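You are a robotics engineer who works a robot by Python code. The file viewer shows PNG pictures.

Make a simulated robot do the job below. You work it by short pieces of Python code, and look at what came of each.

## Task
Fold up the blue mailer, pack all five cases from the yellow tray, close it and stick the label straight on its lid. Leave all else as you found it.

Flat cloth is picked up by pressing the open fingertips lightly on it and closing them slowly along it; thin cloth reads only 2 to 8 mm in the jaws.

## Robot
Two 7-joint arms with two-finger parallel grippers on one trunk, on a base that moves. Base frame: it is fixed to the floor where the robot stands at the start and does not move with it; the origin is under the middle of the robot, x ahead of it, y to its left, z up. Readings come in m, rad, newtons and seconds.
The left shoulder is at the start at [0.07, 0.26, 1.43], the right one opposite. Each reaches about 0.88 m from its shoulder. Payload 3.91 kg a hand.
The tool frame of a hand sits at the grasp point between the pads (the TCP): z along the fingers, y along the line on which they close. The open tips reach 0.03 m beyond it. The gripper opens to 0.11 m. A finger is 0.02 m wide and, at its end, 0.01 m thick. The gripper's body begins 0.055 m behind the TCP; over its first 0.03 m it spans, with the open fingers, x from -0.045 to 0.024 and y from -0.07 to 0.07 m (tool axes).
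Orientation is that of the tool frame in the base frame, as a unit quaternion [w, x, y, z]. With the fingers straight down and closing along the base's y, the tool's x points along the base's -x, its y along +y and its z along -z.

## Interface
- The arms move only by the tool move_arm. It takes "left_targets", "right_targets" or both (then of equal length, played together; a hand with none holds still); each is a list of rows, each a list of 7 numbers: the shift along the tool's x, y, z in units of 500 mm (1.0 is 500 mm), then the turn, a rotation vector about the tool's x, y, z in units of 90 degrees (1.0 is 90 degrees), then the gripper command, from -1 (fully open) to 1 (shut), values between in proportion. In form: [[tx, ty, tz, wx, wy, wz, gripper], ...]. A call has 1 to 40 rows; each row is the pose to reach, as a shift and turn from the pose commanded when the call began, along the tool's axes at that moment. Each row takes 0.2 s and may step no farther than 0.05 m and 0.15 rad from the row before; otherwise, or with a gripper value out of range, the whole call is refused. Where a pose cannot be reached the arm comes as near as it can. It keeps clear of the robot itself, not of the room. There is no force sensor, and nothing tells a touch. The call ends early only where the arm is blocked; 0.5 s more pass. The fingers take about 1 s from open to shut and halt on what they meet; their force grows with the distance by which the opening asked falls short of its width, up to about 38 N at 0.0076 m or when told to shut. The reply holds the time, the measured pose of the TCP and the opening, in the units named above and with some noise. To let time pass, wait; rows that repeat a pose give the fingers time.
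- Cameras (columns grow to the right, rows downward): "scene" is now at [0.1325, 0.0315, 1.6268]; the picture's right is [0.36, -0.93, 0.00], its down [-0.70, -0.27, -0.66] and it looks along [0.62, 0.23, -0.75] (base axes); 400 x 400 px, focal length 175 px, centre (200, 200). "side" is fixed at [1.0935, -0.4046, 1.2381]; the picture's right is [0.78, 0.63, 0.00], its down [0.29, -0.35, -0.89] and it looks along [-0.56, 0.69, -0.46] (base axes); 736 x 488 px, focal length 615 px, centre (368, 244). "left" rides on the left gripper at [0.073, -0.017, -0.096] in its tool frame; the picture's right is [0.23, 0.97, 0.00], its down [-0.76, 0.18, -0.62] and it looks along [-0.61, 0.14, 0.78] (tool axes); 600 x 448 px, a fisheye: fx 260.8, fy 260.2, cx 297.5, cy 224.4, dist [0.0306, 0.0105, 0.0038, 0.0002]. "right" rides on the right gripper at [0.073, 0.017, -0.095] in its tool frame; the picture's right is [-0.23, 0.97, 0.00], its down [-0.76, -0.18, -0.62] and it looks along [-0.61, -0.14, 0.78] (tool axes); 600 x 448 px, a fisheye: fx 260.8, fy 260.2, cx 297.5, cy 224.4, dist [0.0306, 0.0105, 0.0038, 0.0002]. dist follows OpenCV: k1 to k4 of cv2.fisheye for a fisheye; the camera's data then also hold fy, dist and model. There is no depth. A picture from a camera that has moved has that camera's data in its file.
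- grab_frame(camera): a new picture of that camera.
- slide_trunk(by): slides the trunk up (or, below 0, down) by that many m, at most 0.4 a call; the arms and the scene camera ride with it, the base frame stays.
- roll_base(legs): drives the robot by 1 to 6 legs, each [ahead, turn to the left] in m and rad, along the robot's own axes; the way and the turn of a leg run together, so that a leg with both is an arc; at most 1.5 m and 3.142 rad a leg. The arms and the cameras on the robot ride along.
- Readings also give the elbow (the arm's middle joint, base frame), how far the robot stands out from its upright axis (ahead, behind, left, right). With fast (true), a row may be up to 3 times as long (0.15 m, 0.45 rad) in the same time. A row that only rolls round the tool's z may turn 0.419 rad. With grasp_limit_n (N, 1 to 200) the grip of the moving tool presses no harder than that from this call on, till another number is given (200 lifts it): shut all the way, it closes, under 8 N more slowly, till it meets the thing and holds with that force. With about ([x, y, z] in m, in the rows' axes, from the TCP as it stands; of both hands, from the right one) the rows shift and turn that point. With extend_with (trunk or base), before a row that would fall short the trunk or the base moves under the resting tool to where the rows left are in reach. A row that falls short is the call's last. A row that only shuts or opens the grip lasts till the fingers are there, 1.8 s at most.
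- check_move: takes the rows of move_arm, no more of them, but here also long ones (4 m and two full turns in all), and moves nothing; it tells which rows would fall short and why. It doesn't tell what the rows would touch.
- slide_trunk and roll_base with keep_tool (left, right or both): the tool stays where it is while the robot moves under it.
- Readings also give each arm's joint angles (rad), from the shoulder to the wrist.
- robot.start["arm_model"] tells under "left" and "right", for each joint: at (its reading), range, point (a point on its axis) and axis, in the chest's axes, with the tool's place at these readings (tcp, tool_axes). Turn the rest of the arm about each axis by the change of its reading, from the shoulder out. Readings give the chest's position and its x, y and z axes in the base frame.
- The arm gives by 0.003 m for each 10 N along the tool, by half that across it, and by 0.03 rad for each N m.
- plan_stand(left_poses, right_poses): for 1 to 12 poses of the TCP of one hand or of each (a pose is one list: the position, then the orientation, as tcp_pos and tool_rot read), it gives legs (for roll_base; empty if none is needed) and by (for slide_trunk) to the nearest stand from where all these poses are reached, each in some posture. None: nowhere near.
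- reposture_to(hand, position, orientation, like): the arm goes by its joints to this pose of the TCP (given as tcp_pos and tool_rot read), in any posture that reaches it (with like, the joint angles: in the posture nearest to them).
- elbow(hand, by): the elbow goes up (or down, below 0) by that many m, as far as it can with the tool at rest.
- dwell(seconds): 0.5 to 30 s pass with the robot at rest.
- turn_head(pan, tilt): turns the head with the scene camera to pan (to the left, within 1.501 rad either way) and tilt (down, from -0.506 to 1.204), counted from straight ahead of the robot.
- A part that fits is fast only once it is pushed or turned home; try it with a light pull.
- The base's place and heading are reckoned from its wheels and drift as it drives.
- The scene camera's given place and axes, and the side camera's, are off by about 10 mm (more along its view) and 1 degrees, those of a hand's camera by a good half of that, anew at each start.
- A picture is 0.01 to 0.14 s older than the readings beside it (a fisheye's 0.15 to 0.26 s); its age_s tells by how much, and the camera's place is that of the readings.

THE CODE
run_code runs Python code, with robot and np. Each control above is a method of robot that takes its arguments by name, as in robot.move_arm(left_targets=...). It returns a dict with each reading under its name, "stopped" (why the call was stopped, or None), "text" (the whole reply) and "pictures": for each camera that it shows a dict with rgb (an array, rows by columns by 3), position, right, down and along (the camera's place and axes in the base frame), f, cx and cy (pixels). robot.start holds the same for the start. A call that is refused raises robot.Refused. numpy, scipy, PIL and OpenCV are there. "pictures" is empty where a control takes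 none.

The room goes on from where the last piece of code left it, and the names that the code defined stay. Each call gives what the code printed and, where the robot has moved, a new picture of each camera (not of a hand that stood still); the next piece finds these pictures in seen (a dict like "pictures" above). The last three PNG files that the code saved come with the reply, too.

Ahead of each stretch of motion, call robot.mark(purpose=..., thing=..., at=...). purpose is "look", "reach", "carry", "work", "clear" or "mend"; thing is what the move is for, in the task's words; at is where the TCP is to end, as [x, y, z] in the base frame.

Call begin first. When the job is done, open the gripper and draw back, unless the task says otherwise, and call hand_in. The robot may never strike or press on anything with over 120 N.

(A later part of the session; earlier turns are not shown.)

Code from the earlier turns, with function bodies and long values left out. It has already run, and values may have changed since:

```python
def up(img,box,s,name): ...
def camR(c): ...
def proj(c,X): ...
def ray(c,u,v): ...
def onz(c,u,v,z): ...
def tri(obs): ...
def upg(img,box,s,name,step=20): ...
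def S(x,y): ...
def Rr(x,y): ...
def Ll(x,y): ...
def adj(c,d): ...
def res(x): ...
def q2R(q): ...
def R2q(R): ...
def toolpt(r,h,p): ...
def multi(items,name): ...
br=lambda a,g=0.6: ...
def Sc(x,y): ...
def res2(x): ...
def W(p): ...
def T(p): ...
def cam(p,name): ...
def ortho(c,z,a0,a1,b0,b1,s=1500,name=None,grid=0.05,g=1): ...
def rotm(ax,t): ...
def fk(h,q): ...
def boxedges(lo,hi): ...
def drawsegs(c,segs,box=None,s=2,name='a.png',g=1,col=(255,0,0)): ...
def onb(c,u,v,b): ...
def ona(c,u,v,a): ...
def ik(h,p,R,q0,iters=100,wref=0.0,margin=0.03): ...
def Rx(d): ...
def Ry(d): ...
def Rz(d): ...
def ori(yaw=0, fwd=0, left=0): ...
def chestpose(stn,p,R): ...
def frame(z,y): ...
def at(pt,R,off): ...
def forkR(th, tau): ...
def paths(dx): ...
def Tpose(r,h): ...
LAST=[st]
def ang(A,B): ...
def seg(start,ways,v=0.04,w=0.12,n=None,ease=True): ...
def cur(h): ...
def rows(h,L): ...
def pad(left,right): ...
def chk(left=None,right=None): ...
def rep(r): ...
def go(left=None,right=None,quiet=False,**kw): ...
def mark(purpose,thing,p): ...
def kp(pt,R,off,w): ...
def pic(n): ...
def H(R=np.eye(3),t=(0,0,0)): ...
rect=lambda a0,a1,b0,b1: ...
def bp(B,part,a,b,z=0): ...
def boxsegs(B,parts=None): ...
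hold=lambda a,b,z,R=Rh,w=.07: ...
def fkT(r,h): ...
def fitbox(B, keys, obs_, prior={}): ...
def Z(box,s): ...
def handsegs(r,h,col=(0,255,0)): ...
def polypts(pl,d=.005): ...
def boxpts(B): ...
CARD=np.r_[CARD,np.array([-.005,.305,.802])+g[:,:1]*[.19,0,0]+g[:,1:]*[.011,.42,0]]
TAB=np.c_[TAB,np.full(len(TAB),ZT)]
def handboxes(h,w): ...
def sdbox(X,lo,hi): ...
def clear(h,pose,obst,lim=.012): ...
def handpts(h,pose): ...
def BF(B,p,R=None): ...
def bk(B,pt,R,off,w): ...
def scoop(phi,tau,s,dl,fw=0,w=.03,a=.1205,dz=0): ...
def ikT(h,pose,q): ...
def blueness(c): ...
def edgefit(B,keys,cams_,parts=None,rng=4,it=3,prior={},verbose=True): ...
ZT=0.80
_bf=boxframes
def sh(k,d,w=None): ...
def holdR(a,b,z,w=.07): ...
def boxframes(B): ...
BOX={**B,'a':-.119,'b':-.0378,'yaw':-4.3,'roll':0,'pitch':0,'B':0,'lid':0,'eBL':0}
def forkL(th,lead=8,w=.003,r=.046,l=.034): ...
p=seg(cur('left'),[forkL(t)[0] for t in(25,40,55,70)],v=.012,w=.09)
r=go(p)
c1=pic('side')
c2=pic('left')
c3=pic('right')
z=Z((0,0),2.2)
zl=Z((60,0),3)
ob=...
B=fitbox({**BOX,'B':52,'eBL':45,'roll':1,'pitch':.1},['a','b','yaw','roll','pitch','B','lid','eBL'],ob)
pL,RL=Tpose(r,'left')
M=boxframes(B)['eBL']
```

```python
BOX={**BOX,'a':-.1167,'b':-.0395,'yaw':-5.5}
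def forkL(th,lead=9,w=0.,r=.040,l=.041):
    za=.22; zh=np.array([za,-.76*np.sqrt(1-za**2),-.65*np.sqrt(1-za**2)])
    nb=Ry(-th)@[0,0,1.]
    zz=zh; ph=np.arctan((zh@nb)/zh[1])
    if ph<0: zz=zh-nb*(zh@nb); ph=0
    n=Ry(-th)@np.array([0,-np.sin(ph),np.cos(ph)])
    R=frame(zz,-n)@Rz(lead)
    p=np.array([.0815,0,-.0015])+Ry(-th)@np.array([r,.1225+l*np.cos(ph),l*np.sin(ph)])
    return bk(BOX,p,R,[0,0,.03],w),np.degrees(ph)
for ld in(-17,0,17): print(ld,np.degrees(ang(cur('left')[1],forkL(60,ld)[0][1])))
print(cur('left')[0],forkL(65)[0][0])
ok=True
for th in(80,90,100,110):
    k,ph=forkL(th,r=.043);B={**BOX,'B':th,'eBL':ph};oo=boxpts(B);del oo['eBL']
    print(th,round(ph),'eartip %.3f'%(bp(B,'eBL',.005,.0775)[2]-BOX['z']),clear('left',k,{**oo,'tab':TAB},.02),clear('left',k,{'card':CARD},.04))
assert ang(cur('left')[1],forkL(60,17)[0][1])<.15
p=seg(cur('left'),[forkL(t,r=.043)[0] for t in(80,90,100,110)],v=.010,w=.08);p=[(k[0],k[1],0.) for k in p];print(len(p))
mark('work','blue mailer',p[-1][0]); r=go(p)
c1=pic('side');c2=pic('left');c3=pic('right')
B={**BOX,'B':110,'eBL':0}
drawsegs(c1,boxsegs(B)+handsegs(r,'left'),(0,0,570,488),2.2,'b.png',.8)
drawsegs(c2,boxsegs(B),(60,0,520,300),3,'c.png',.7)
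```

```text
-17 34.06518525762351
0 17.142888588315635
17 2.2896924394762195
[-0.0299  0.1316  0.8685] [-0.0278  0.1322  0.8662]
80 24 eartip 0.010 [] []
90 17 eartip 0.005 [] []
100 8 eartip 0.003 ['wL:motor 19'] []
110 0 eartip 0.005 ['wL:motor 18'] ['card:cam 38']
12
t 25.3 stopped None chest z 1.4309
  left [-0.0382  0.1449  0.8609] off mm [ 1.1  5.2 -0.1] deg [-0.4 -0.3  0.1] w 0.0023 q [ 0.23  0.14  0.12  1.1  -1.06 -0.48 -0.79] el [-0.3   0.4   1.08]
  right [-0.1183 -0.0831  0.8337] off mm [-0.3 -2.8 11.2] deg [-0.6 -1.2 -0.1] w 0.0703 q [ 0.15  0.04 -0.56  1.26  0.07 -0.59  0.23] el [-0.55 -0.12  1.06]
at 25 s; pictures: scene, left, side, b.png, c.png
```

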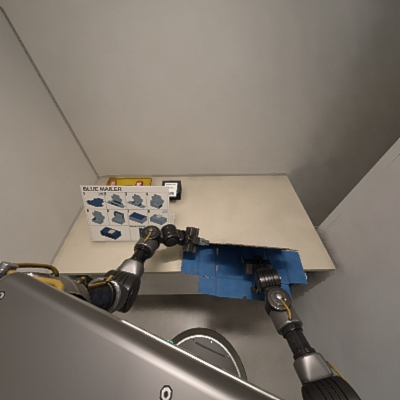

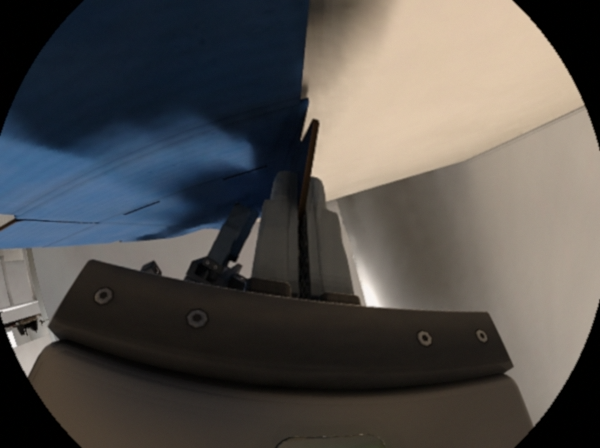

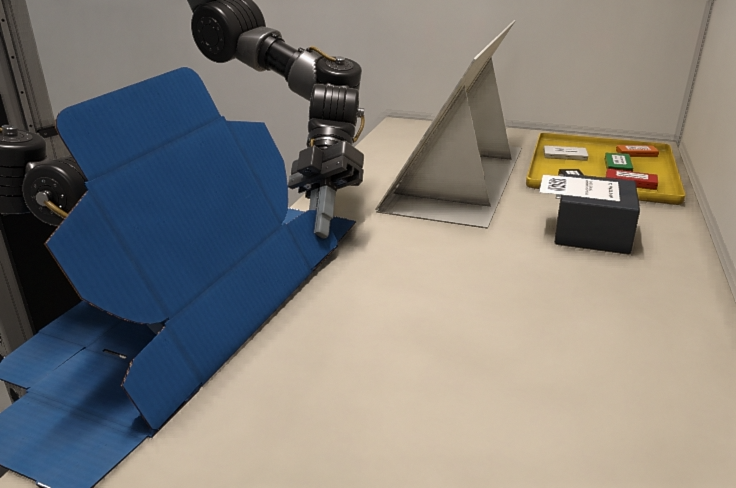

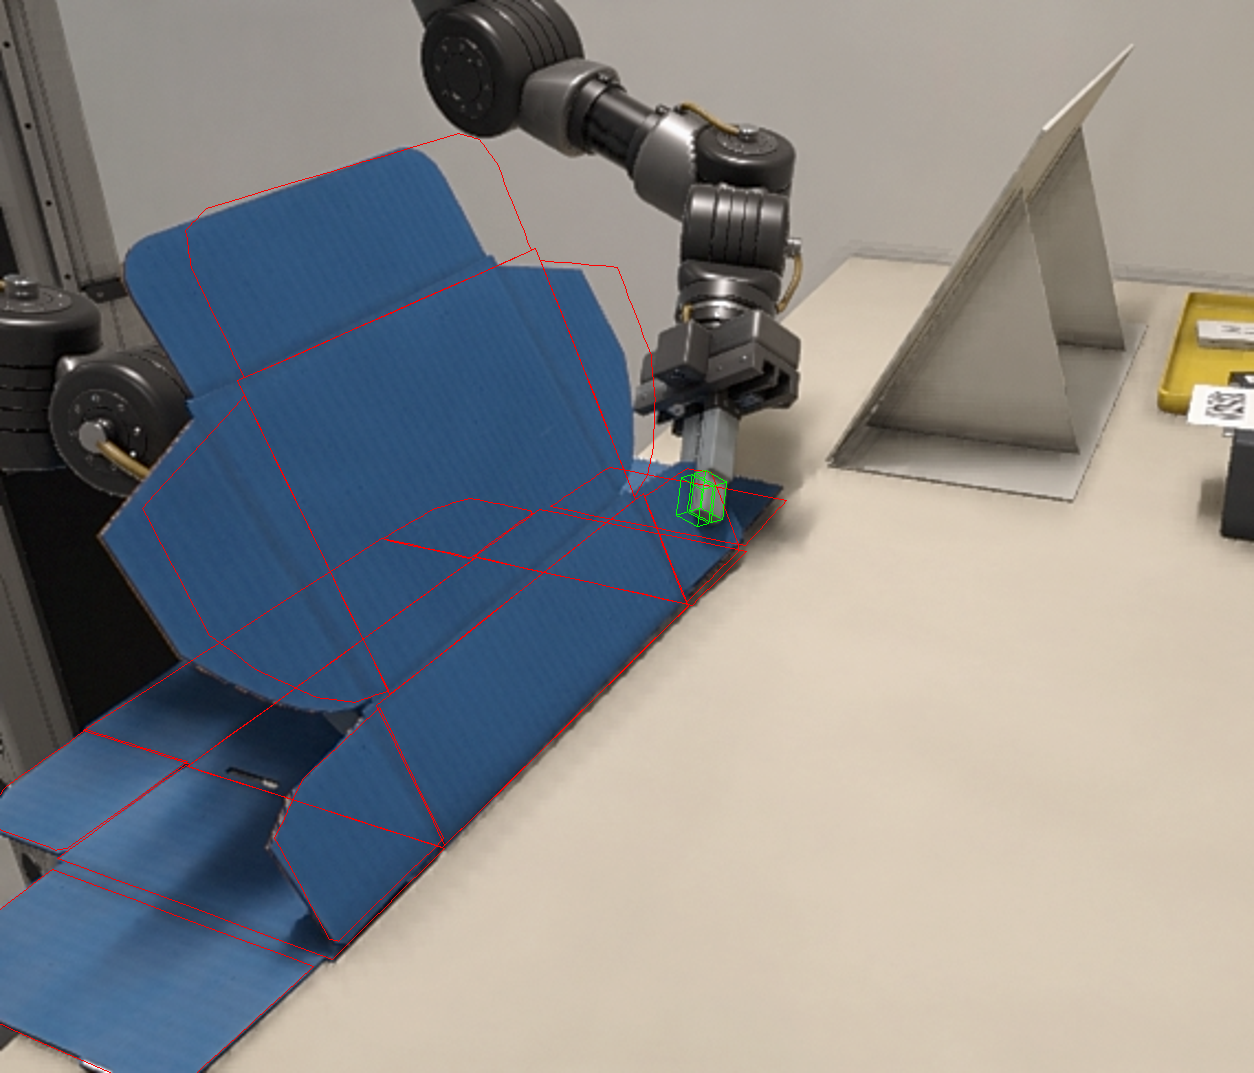

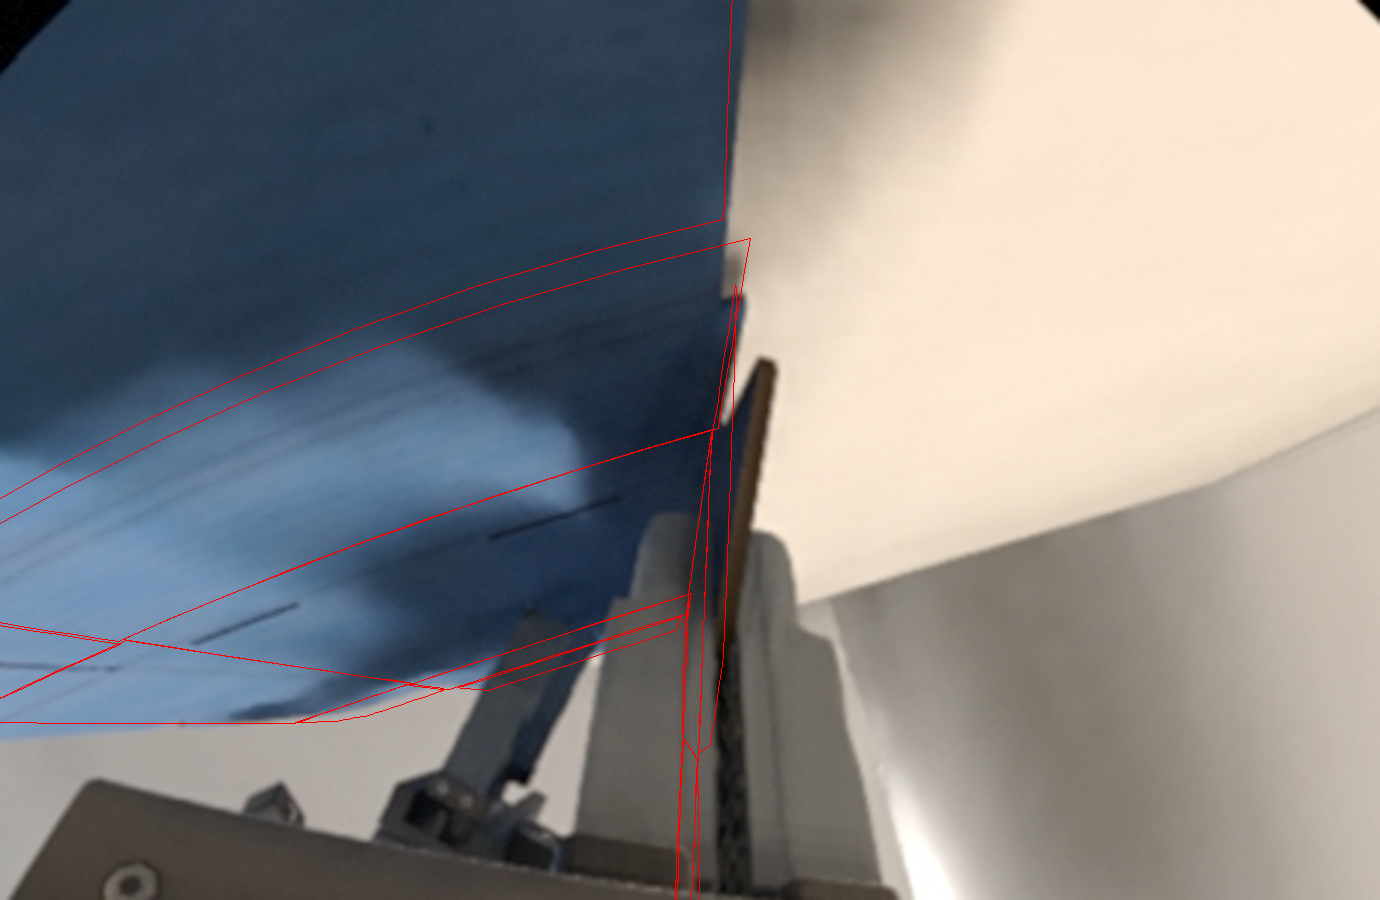

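```python
z=Z((0,0),2.2)
ob=[(c1,'floor',-.027,-.119,*z(279,784)),(c1,'floor',-.06,-.119,*z(229,770)),(c1,'iL',.075,.076,*z(782,486)),(c1,'sR',.083,-.0785,*z(336,961)),(c1,'eBR',.06,-.0775,*z(269,846)),(c1,'wR',.128,-.069,*z(102,537)),(c1,'wR',.07,-.069,*z(181,659)),(c1,'wL',.128,.069,*z(582,269)),(c1,'lid',.158,.114,*z(492,256)),(c1,'lid',.158,-.114,*z(187,398))]
Bo=fitbox({**BOX,'B':113,'roll':1},['a','b','yaw','roll','B','lid'],ob)
k=forkL(95,lead=0,w=.045,r=.047,l=.043)[0]
p=seg(cur('left'),[k],n=5); p=[(q[0],q[1],w) for q,w in zip(p,(.025,.04,.045,.045,.045))]
mark('clear','blue mailer',k[0]); r=go(p)
c1=pic('side');c2=pic('left');c3=pic('right')
B={**BOX,'B':92,'eBL':0}
drawsegs(c1,boxsegs(B)+handsegs(r,'left'),(0,0,570,488),2.2,'b.png',.8)
drawsegs(c2,boxsegs(B),(60,0,520,300),3,'c.png',.7)
```

```text
{'a': -0.116, 'b': -0.04, 'yaw': -5.0277, 'roll': 1.7191, 'B': 116.3466, 'lid': 0.9974} res [-0.2  0.9  0.   0.3  1.  -0.5  1.   1.8 -0.6  0.7 -0.7 -2.3  0.1 -3.2 -0.9 -0.8 -0.4 -0.6  0.8  2.1]
t 27.4 stopped None chest z 1.4292
  left [-0.0384  0.1411  0.8666] off mm [-0.8  0.6 -0.1] deg [-0.1 -0.3 -0.1] w 0.045 q [ 0.25  0.06  0.28  1.1  -1.14 -0.62 -0.37] el [-0.31  0.38  1.07]
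  right [-0.1181 -0.0825  0.8314] off mm [-0.1 -2.2  8.9] deg [-1.4 -1.1 -0.3] w 0.0702 q [ 0.15  0.04 -0.58  1.25  0.1  -0.6   0.21] el [-0.54 -0.12  1.06]
at 27 s; pictures: scene, left, side, b.png, c.png
```

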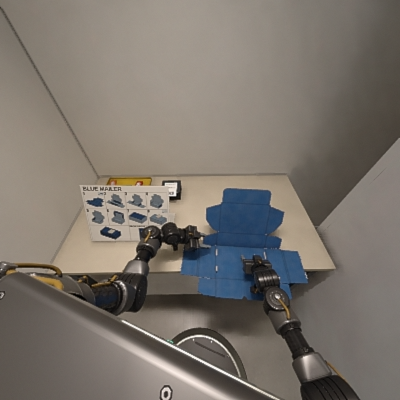

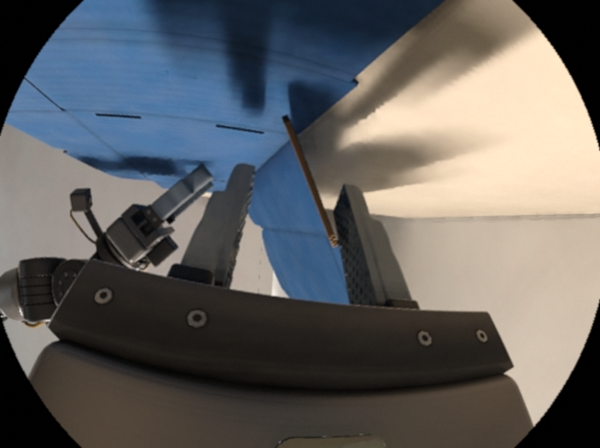

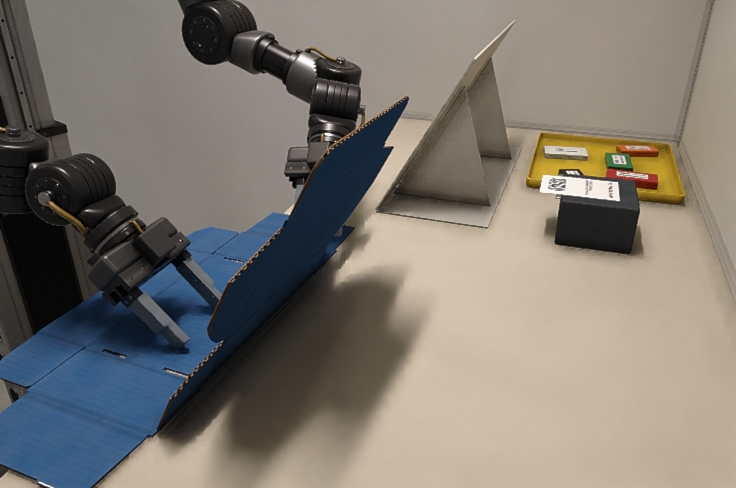

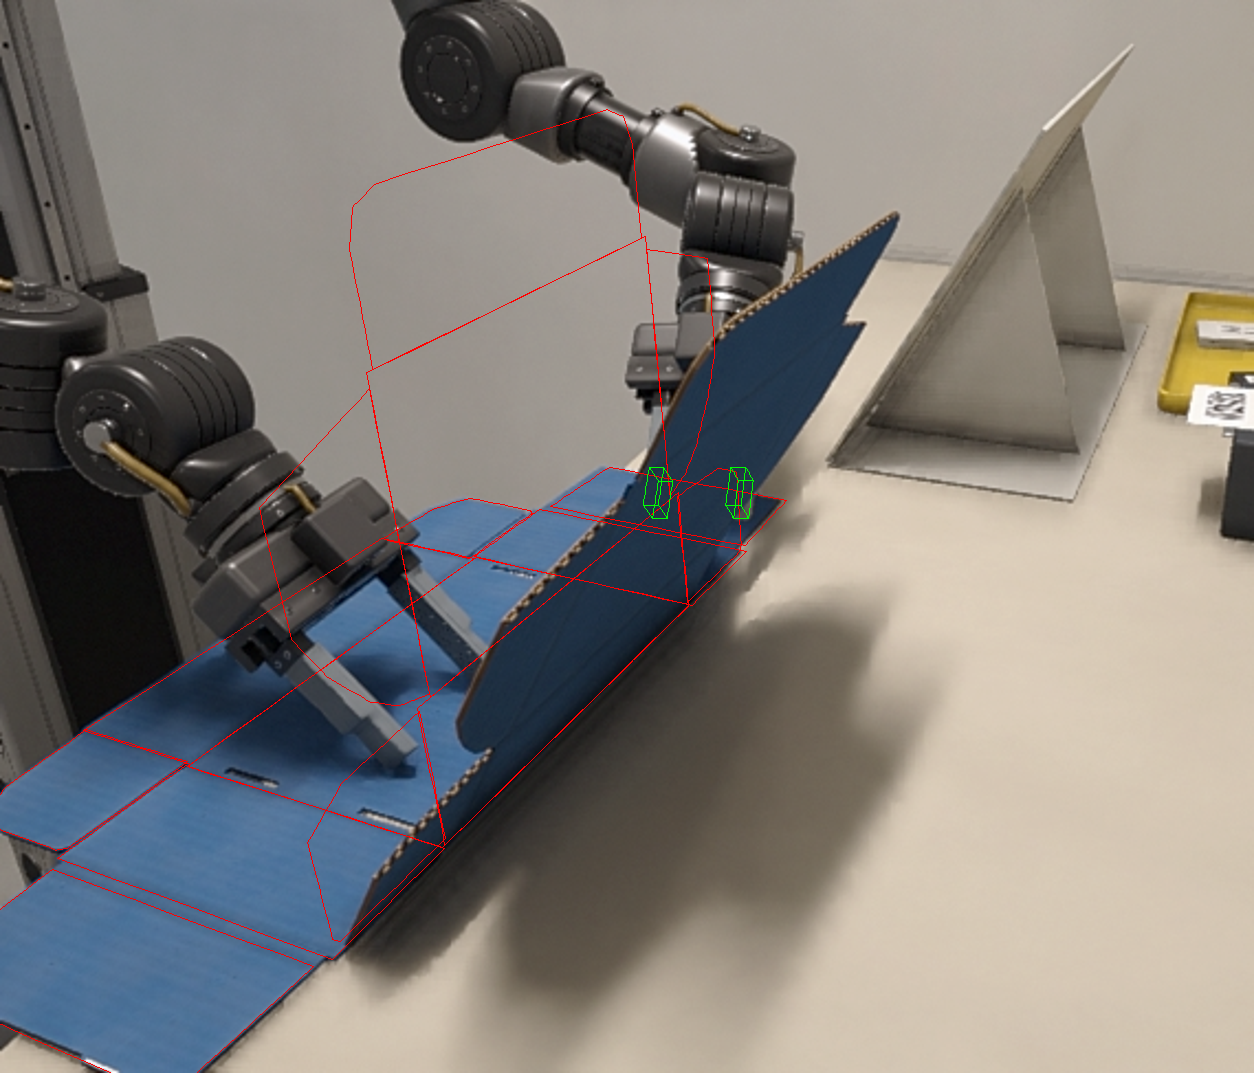

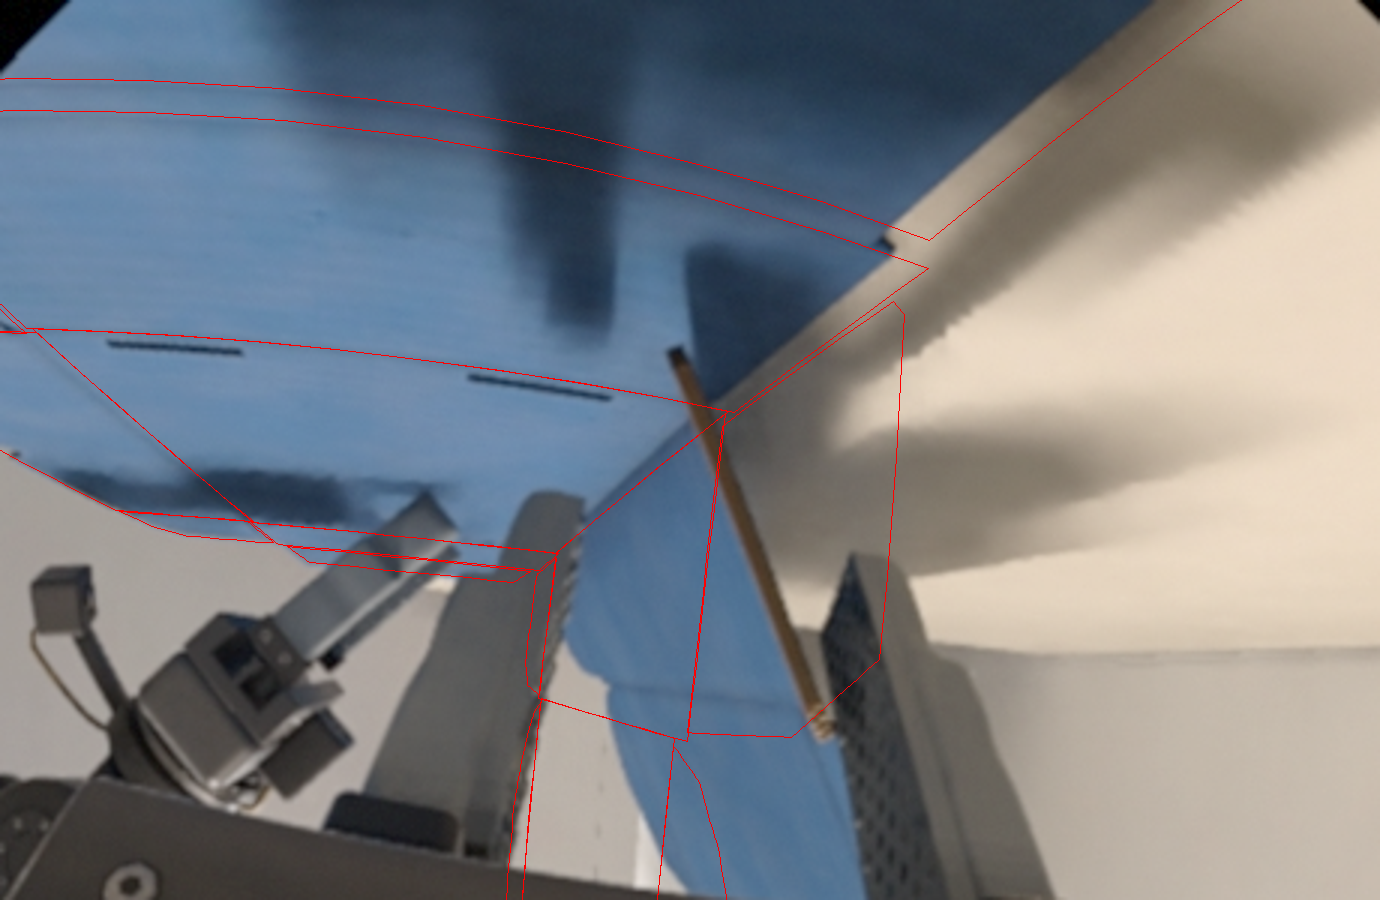

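```python
z=Z((0,0),2.2);zl=Z((60,0),3)
ob=[(c1,'floor',-.027,-.119,*z(277,783)),(c1,'floor',-.06,-.119,*z(227,770)),(c1,'floor',.026,-.119,*z(359,811)),(c1,'floor',-.06,.1195,*z(492,567)),(c1,'iL',-.075,.076,*z(601,467)),(c1,'sR',.083,-.0785,*z(336,960)),(c1,'wR',.128,-.069,*z(501,623)),(c1,'B',.0785,-.1235,*z(488,750)),(c1,'wL',.128,.069,*z(862,323)),
(c2,'floor',-.06,.1195,*zl(108,343)),(c2,'floor',-.027,.1195,*zl(242,353)),(c2,'floor',.026,.1195,*zl(469,377)),(c2,'floor',.0595,.1195,*zl(611,399)),(c2,'sL',.083,.0785,*zl(895,248)),(c2,'B',.0785,-.1235,*zl(608,682)),(c2,'eBL',.005,.076,*zl(668,352)),(c2,'eBL',.06,.0775,*zl(808,712))]
B=fitbox({**BOX,'B':63,'eBL':40},['a','b','yaw','B','lid','eBL'],ob)
pose=(*Tpose(r,'left'),.045)
print(clear('left',pose,boxpts(B),.015))
drawsegs(c3,boxsegs(B)+handsegs(r,'left'),(400,100,600,300),6,'a.png',.7)
drawsegs(c2,boxsegs(B),(200,60,440,300),5,'c.png',.7)
upg(br(c3['rgb'],.7),(400,100,600,300),6,'b.png')
```

```text
{'a': -0.12, 'b': -0.0399, 'yaw': -4.5455, 'B': 62.9579, 'lid': -2.6402, 'eBL': 25.5602} res [-1.6  1.1 -1.4  0.3 -0.9 -0.3 -1.2 -0.1 -1.  -0.1 -1.  -0.8  1.8 -2.1  0.5 -3.9  1.3 -2.2  0.1  0.5 -0.5 -0.2 -0.3 -0.3  0.  -0.5 -0.2  1.8  0.1
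  1.8  1.1  1.6 -0.   1.3]
['eBL:f+ 3', 'eBL:F+ 3']
at 27 s; pictures: a.png, c.png, b.png
```

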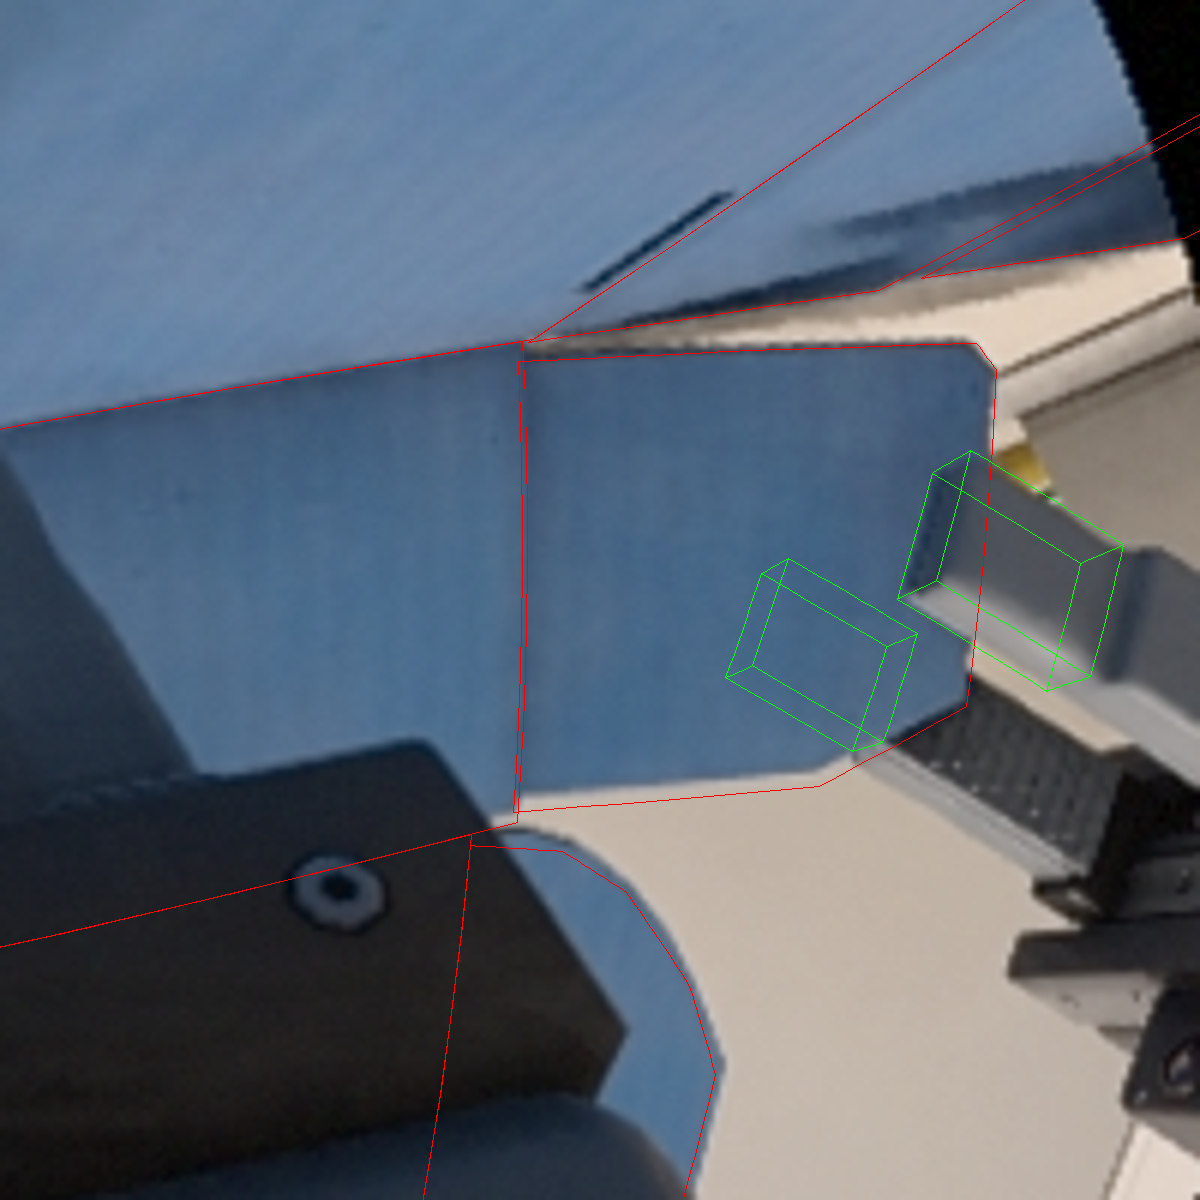

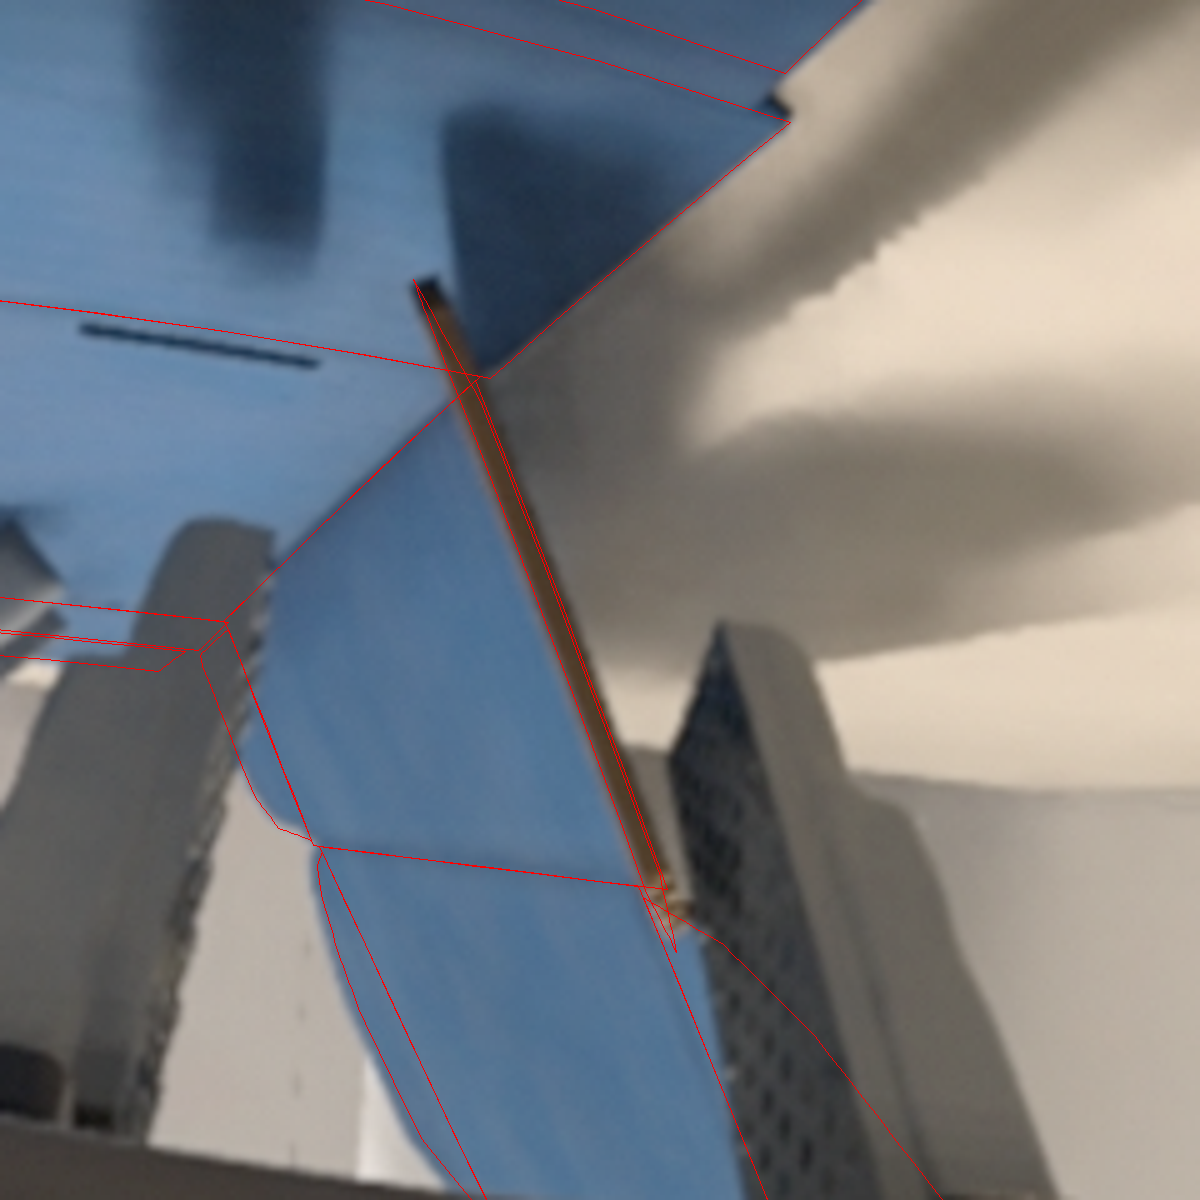

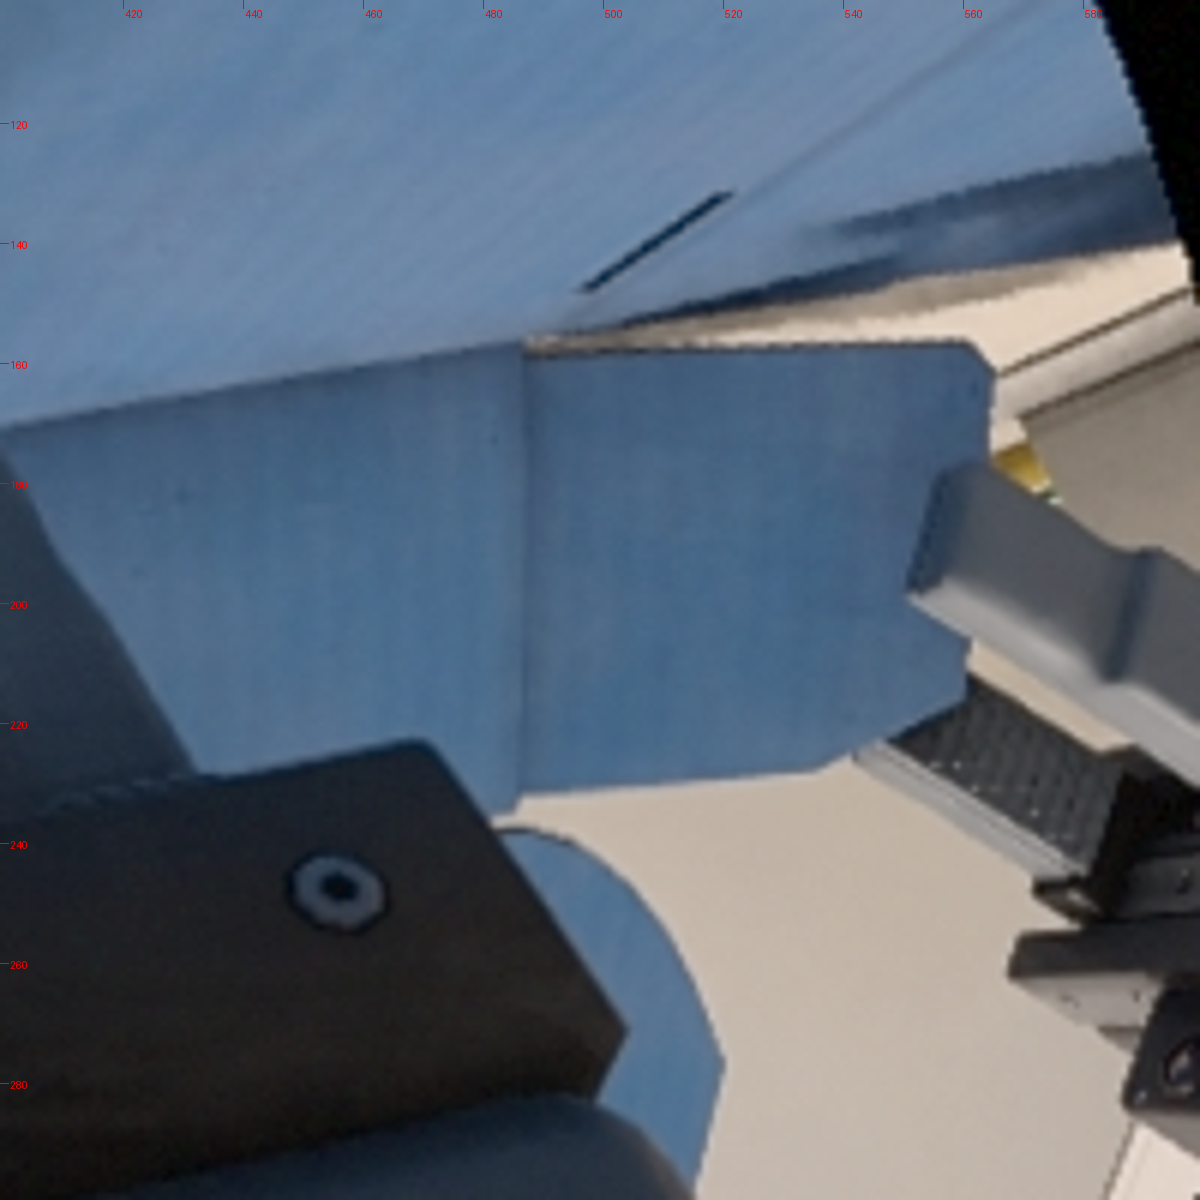

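```python
BOX={**B,'B':0,'lid':0,'eBL':0,'b':-.0395}
def clampL(th,ph,al=55,w=0.,r=.038,l=.049):
    M=boxframes({**BOX,'B':th,'eBL':ph})['eBL'];a=np.radians(al)
    R=M[:3,:3]@frame([-np.sin(a),-np.cos(a),0],[0,0,-1])
    return kp((M@[r,l,-.0015,1])[:3],R,[0,0,.03],w)
PATH=[(63,25),(80,20),(95,8),(110,0),(125,-4),(140,-8),(156,-13)]
q=np.array(LAST[0]['left_joint angles'])
for th,ph in PATH:
    k=clampL(th,ph);q,e=ikT('left',k,q);Bq={**BOX,'B':th,'eBL':ph};oo=boxpts(Bq);del oo['eBL']
    print(th,'%.3f'%e,np.round(q,2),'eartip %.3f'%(bp(Bq,'eBL',.005,.0775)[2]-BOX['z']),clear('left',k,{**oo,'tab':TAB},.015),clear('left',k,{'card':CARD},.04))
k0=clampL(63,25,w=.035)
p=seg(cur('left'),[k0],w=.11,v=.02)
for k in p: print(clear('left',k,boxpts(B),.008),end=' ')
chk(p+seg(k0,[clampL(*x) for x in PATH[1:]],w=.12))
```

```text
63 0.000 [ 0.58  0.04  0.35  0.68 -1.24 -1.16  0.16] eartip 0.019 ['wL:motor 13'] []
80 0.000 [ 0.36  0.01  0.27  1.08 -1.2  -1.05  0.02] eartip 0.010 ['wL:motor 11'] []
95 0.000 [ 0.28  0.06  0.17  1.19 -1.09 -0.89 -0.28] eartip 0.004 ['wL:motor 8'] []
110 0.000 [ 0.17  0.09  0.05  1.33 -0.9  -0.77 -0.56] eartip 0.005 ['wL:motor 7'] []
125 0.000 [ 0.04  0.11 -0.05  1.43 -0.62 -0.62 -0.88] eartip 0.007 ['wL:motor 7'] []
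140 0.000 [-0.05  0.1  -0.13  1.45 -0.38 -0.42 -1.19] eartip 0.011 ['wL:motor 8'] []
156 0.000 [-0.1   0.09 -0.2   1.39 -0.19 -0.16 -1.49] eartip 0.018 ['wL:motor 8', 'iL:body 13', 'tab:body 15'] []
['eBL:f+ 5', 'eBL:F+ 4'] ['eBL:f+ 7', 'eBL:F+ 7'] [] [] [] [] [] [] check: every row is in reach
at 27 s; pictures: scene, side
```

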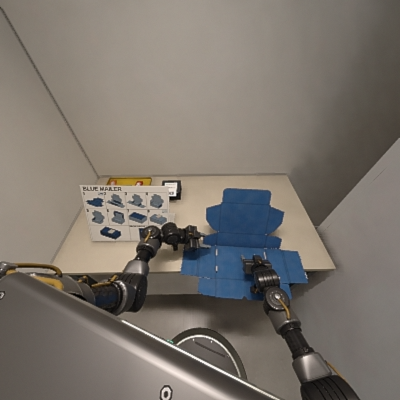

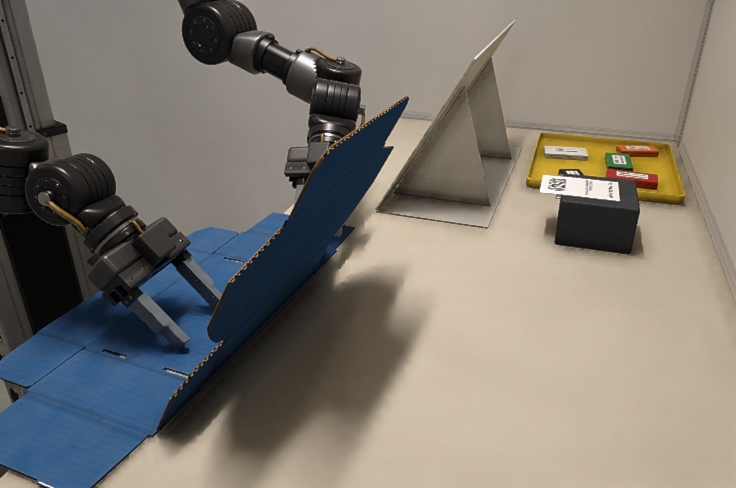

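```python
mark('reach','blue mailer',k0[0]); r=go(p)
c1=pic('side');c2=pic('left');c3=pic('right')
B=edgefit(B,['B','lid'],[c1],parts=['lid','tuck','wL','wR','B','eBR'],rng=8)
drawsegs(c1,boxsegs(B)+handsegs(r,'left'),(0,0,570,488),2.2,'b.png',.8)
drawsegs(c2,boxsegs(B),(100,0,480,300),3.5,'c.png',.7)
drawsegs(c3,boxsegs(B)+handsegs(r,'left'),(400,100,600,300),5,'a.png',.7)
```

```text
t 29.7 stopped None chest z 1.4292
  left [-0.0211  0.1355  0.8705] off mm [-1.6 -0.7 -0.5] deg [ 0.   0.1 -0.1] w 0.0355 q [ 0.59  0.07  0.26  0.66 -1.26 -1.08  0.21] el [-0.2   0.34  1.13]
  right [-0.1181 -0.0825  0.8314] off mm [-0.1 -2.2  8.9] deg [-1.4 -1.1 -0.3] w 0.0702 q [ 0.15  0.03 -0.58  1.25  0.1  -0.6   0.21] el [-0.54 -0.12  1.06]
{'B': 49.1664, 'lid': 18.9577} n 16 med 1.91
at 30 s; pictures: scene, left, side, b.png, c.png, a.png
```

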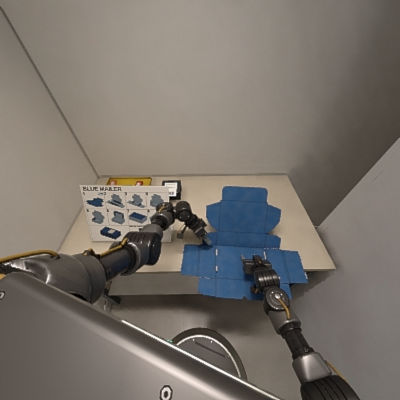

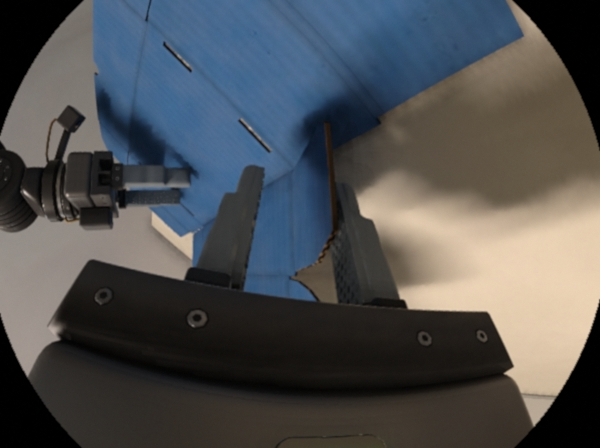

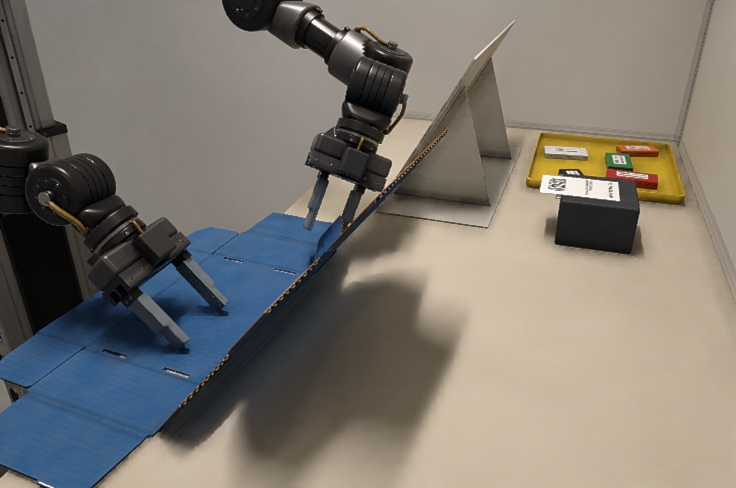

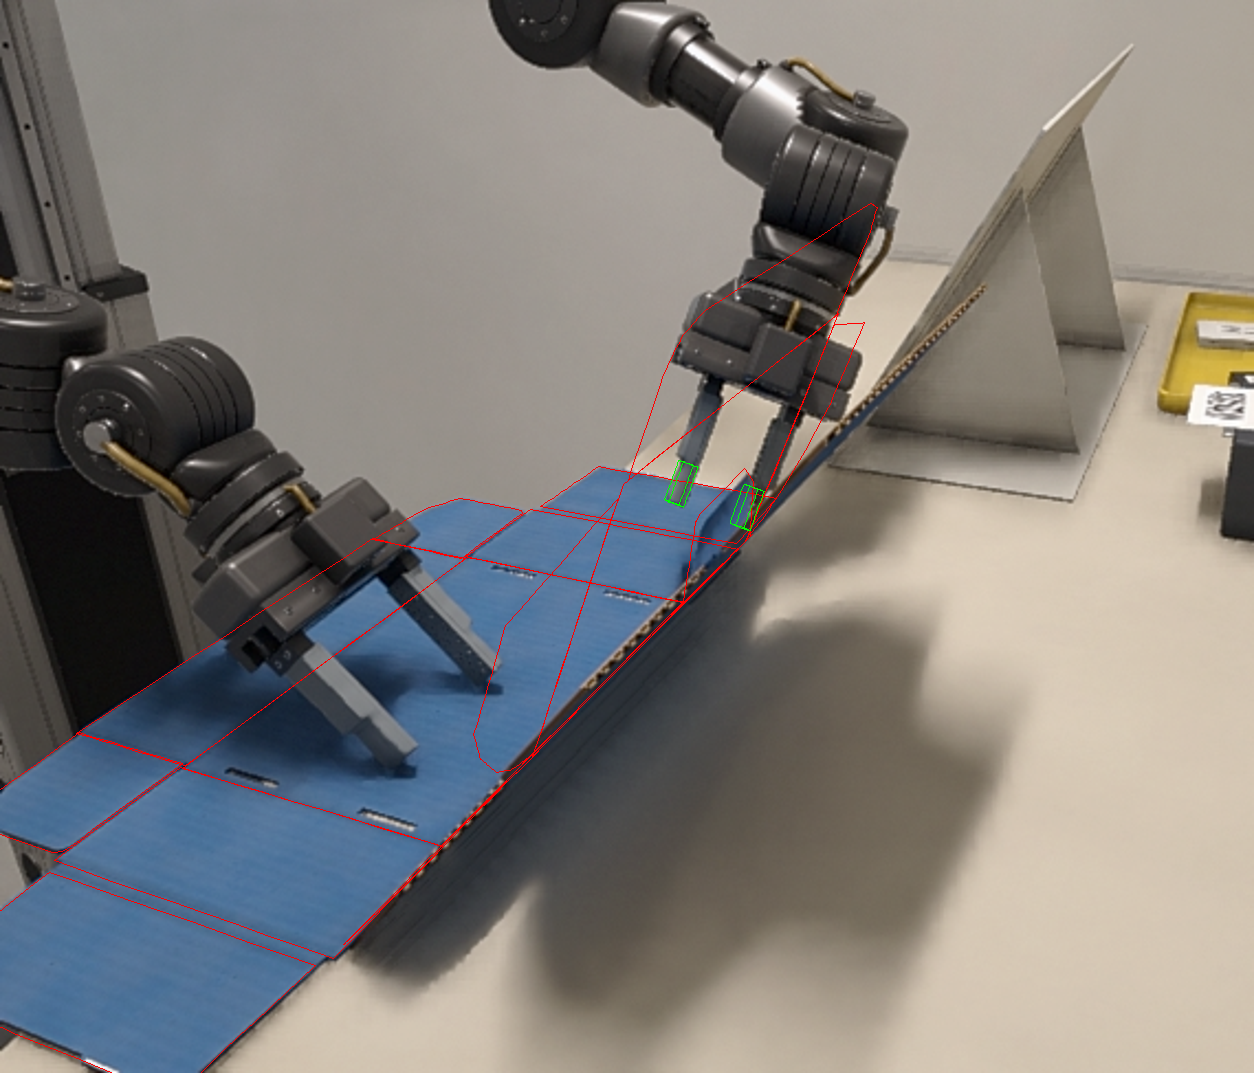

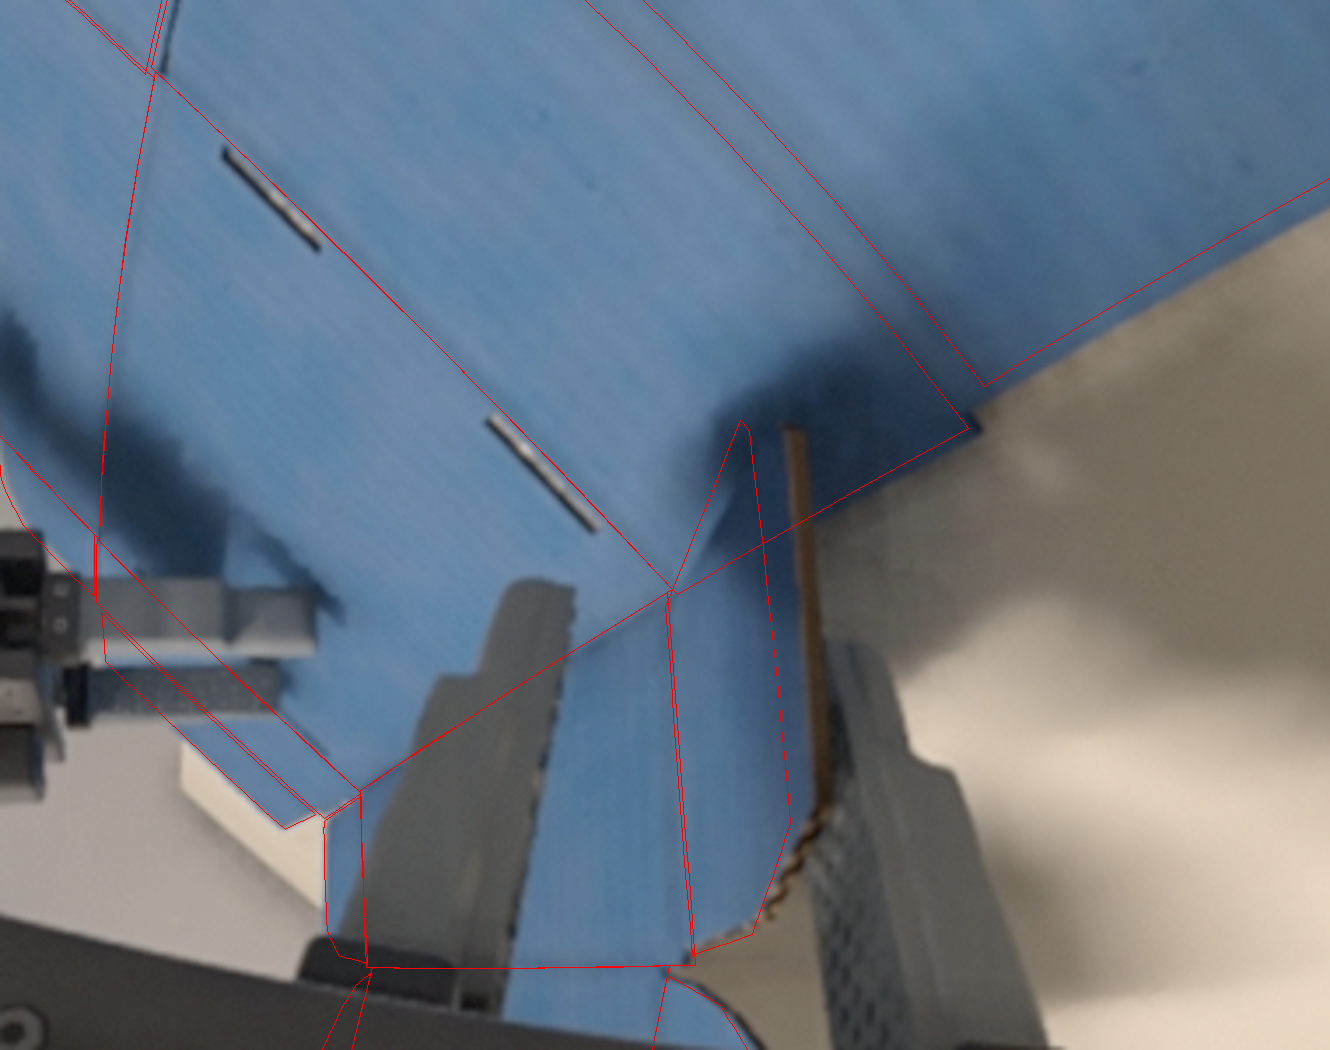

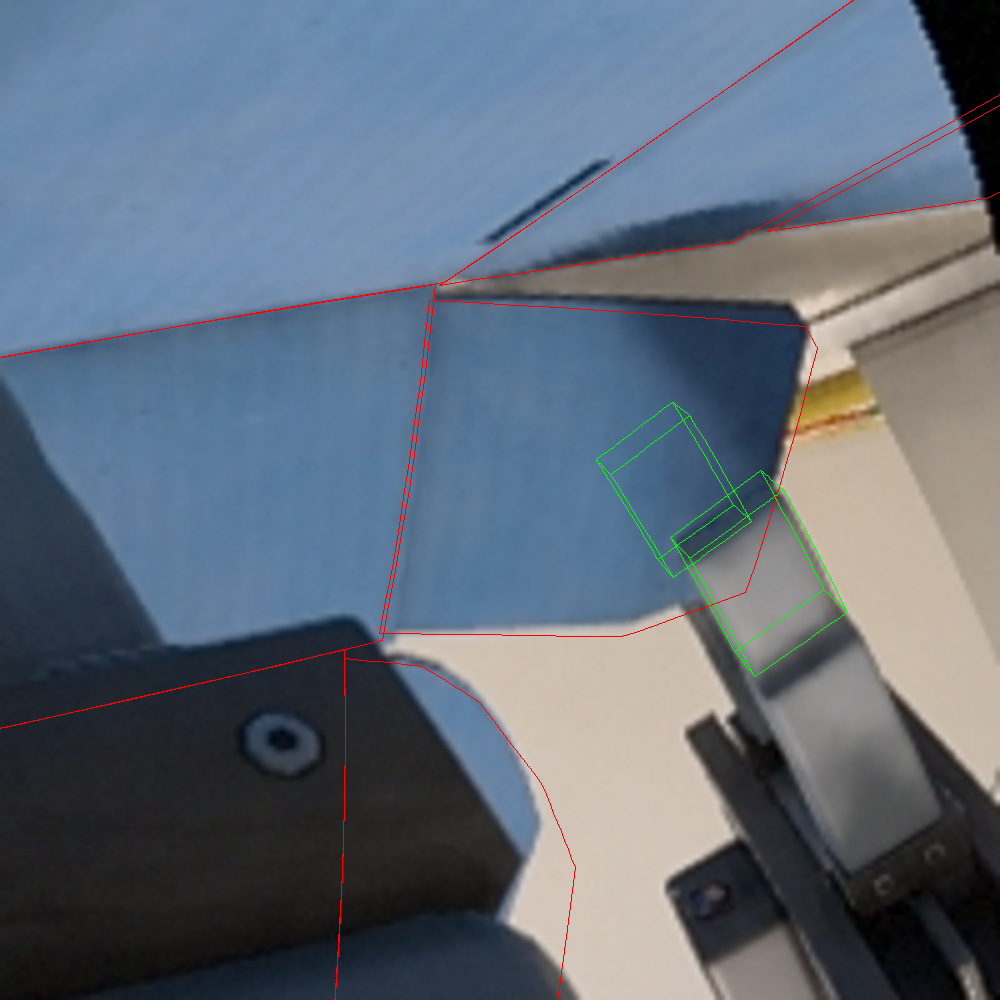

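```python
z=Z((0,0),2.2);zl=Z((100,0),3.5)
B=fitbox({**B,'B':50,'lid':0,'eBL':20},['a','b','B','lid','eBL'],[(c2,'floor',-.06,.1195,*zl(223,150)),(c2,'floor',.0595,.1195,*zl(597,532)),(c2,'sL',.083,.0785,*zl(981,430)),(c2,'eBL',.005,.076,*zl(786,427)),(c2,'eBL',.06,.0775,*zl(815,808)),(c2,'B',.0785,.1235,*zl(688,960)),(c1,'tuck',.068,.098,*z(984,287)),(c1,'floor',-.06,-.119,*z(227,770))])
k=cur('left');k=(k[0]+.012*k[1][:,1],k[1],.06)
mark('clear','blue mailer',k[0]); r=go(seg(cur('left'),[k],n=2,ease=False))
c1=pic('side');c2=pic('left');c3=pic('right')
drawsegs(c1,boxsegs(B)+handsegs(r,'left'),(0,0,570,488),2.2,'b.png',.8)
drawsegs(c2,boxsegs(B),(100,0,480,300),3.5,'c.png',.7)
```

```text
{'a': -0.1185, 'b': -0.039, 'B': 52.4038, 'lid': -2.2166, 'eBL': 22.3139} res [-2.1 -0.1 -0.8 -1.  -0.6  0.8 -0.4 -1.8  0.6  1.4 -0.8  3.   1.7 -1.7  0.2  0. ]
t 30.8 stopped None chest z 1.4292
  left [-0.0089  0.1417  0.8663] off mm [0.6 1.2 0.2] deg [-0.1  0.  -0.2] w 0.0602 q [ 0.62  0.09  0.25  0.58 -1.19 -1.05  0.13] el [-0.19  0.34  1.14]
  right [-0.1181 -0.0825  0.8314] off mm [-0.1 -2.2  8.9] deg [-1.4 -1.1 -0.3] w 0.0702 q [ 0.15  0.03 -0.58  1.25  0.1  -0.6   0.21] el [-0.54 -0.12  1.06]
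at 31 s; pictures: scene, left, side, b.png, c.png
```

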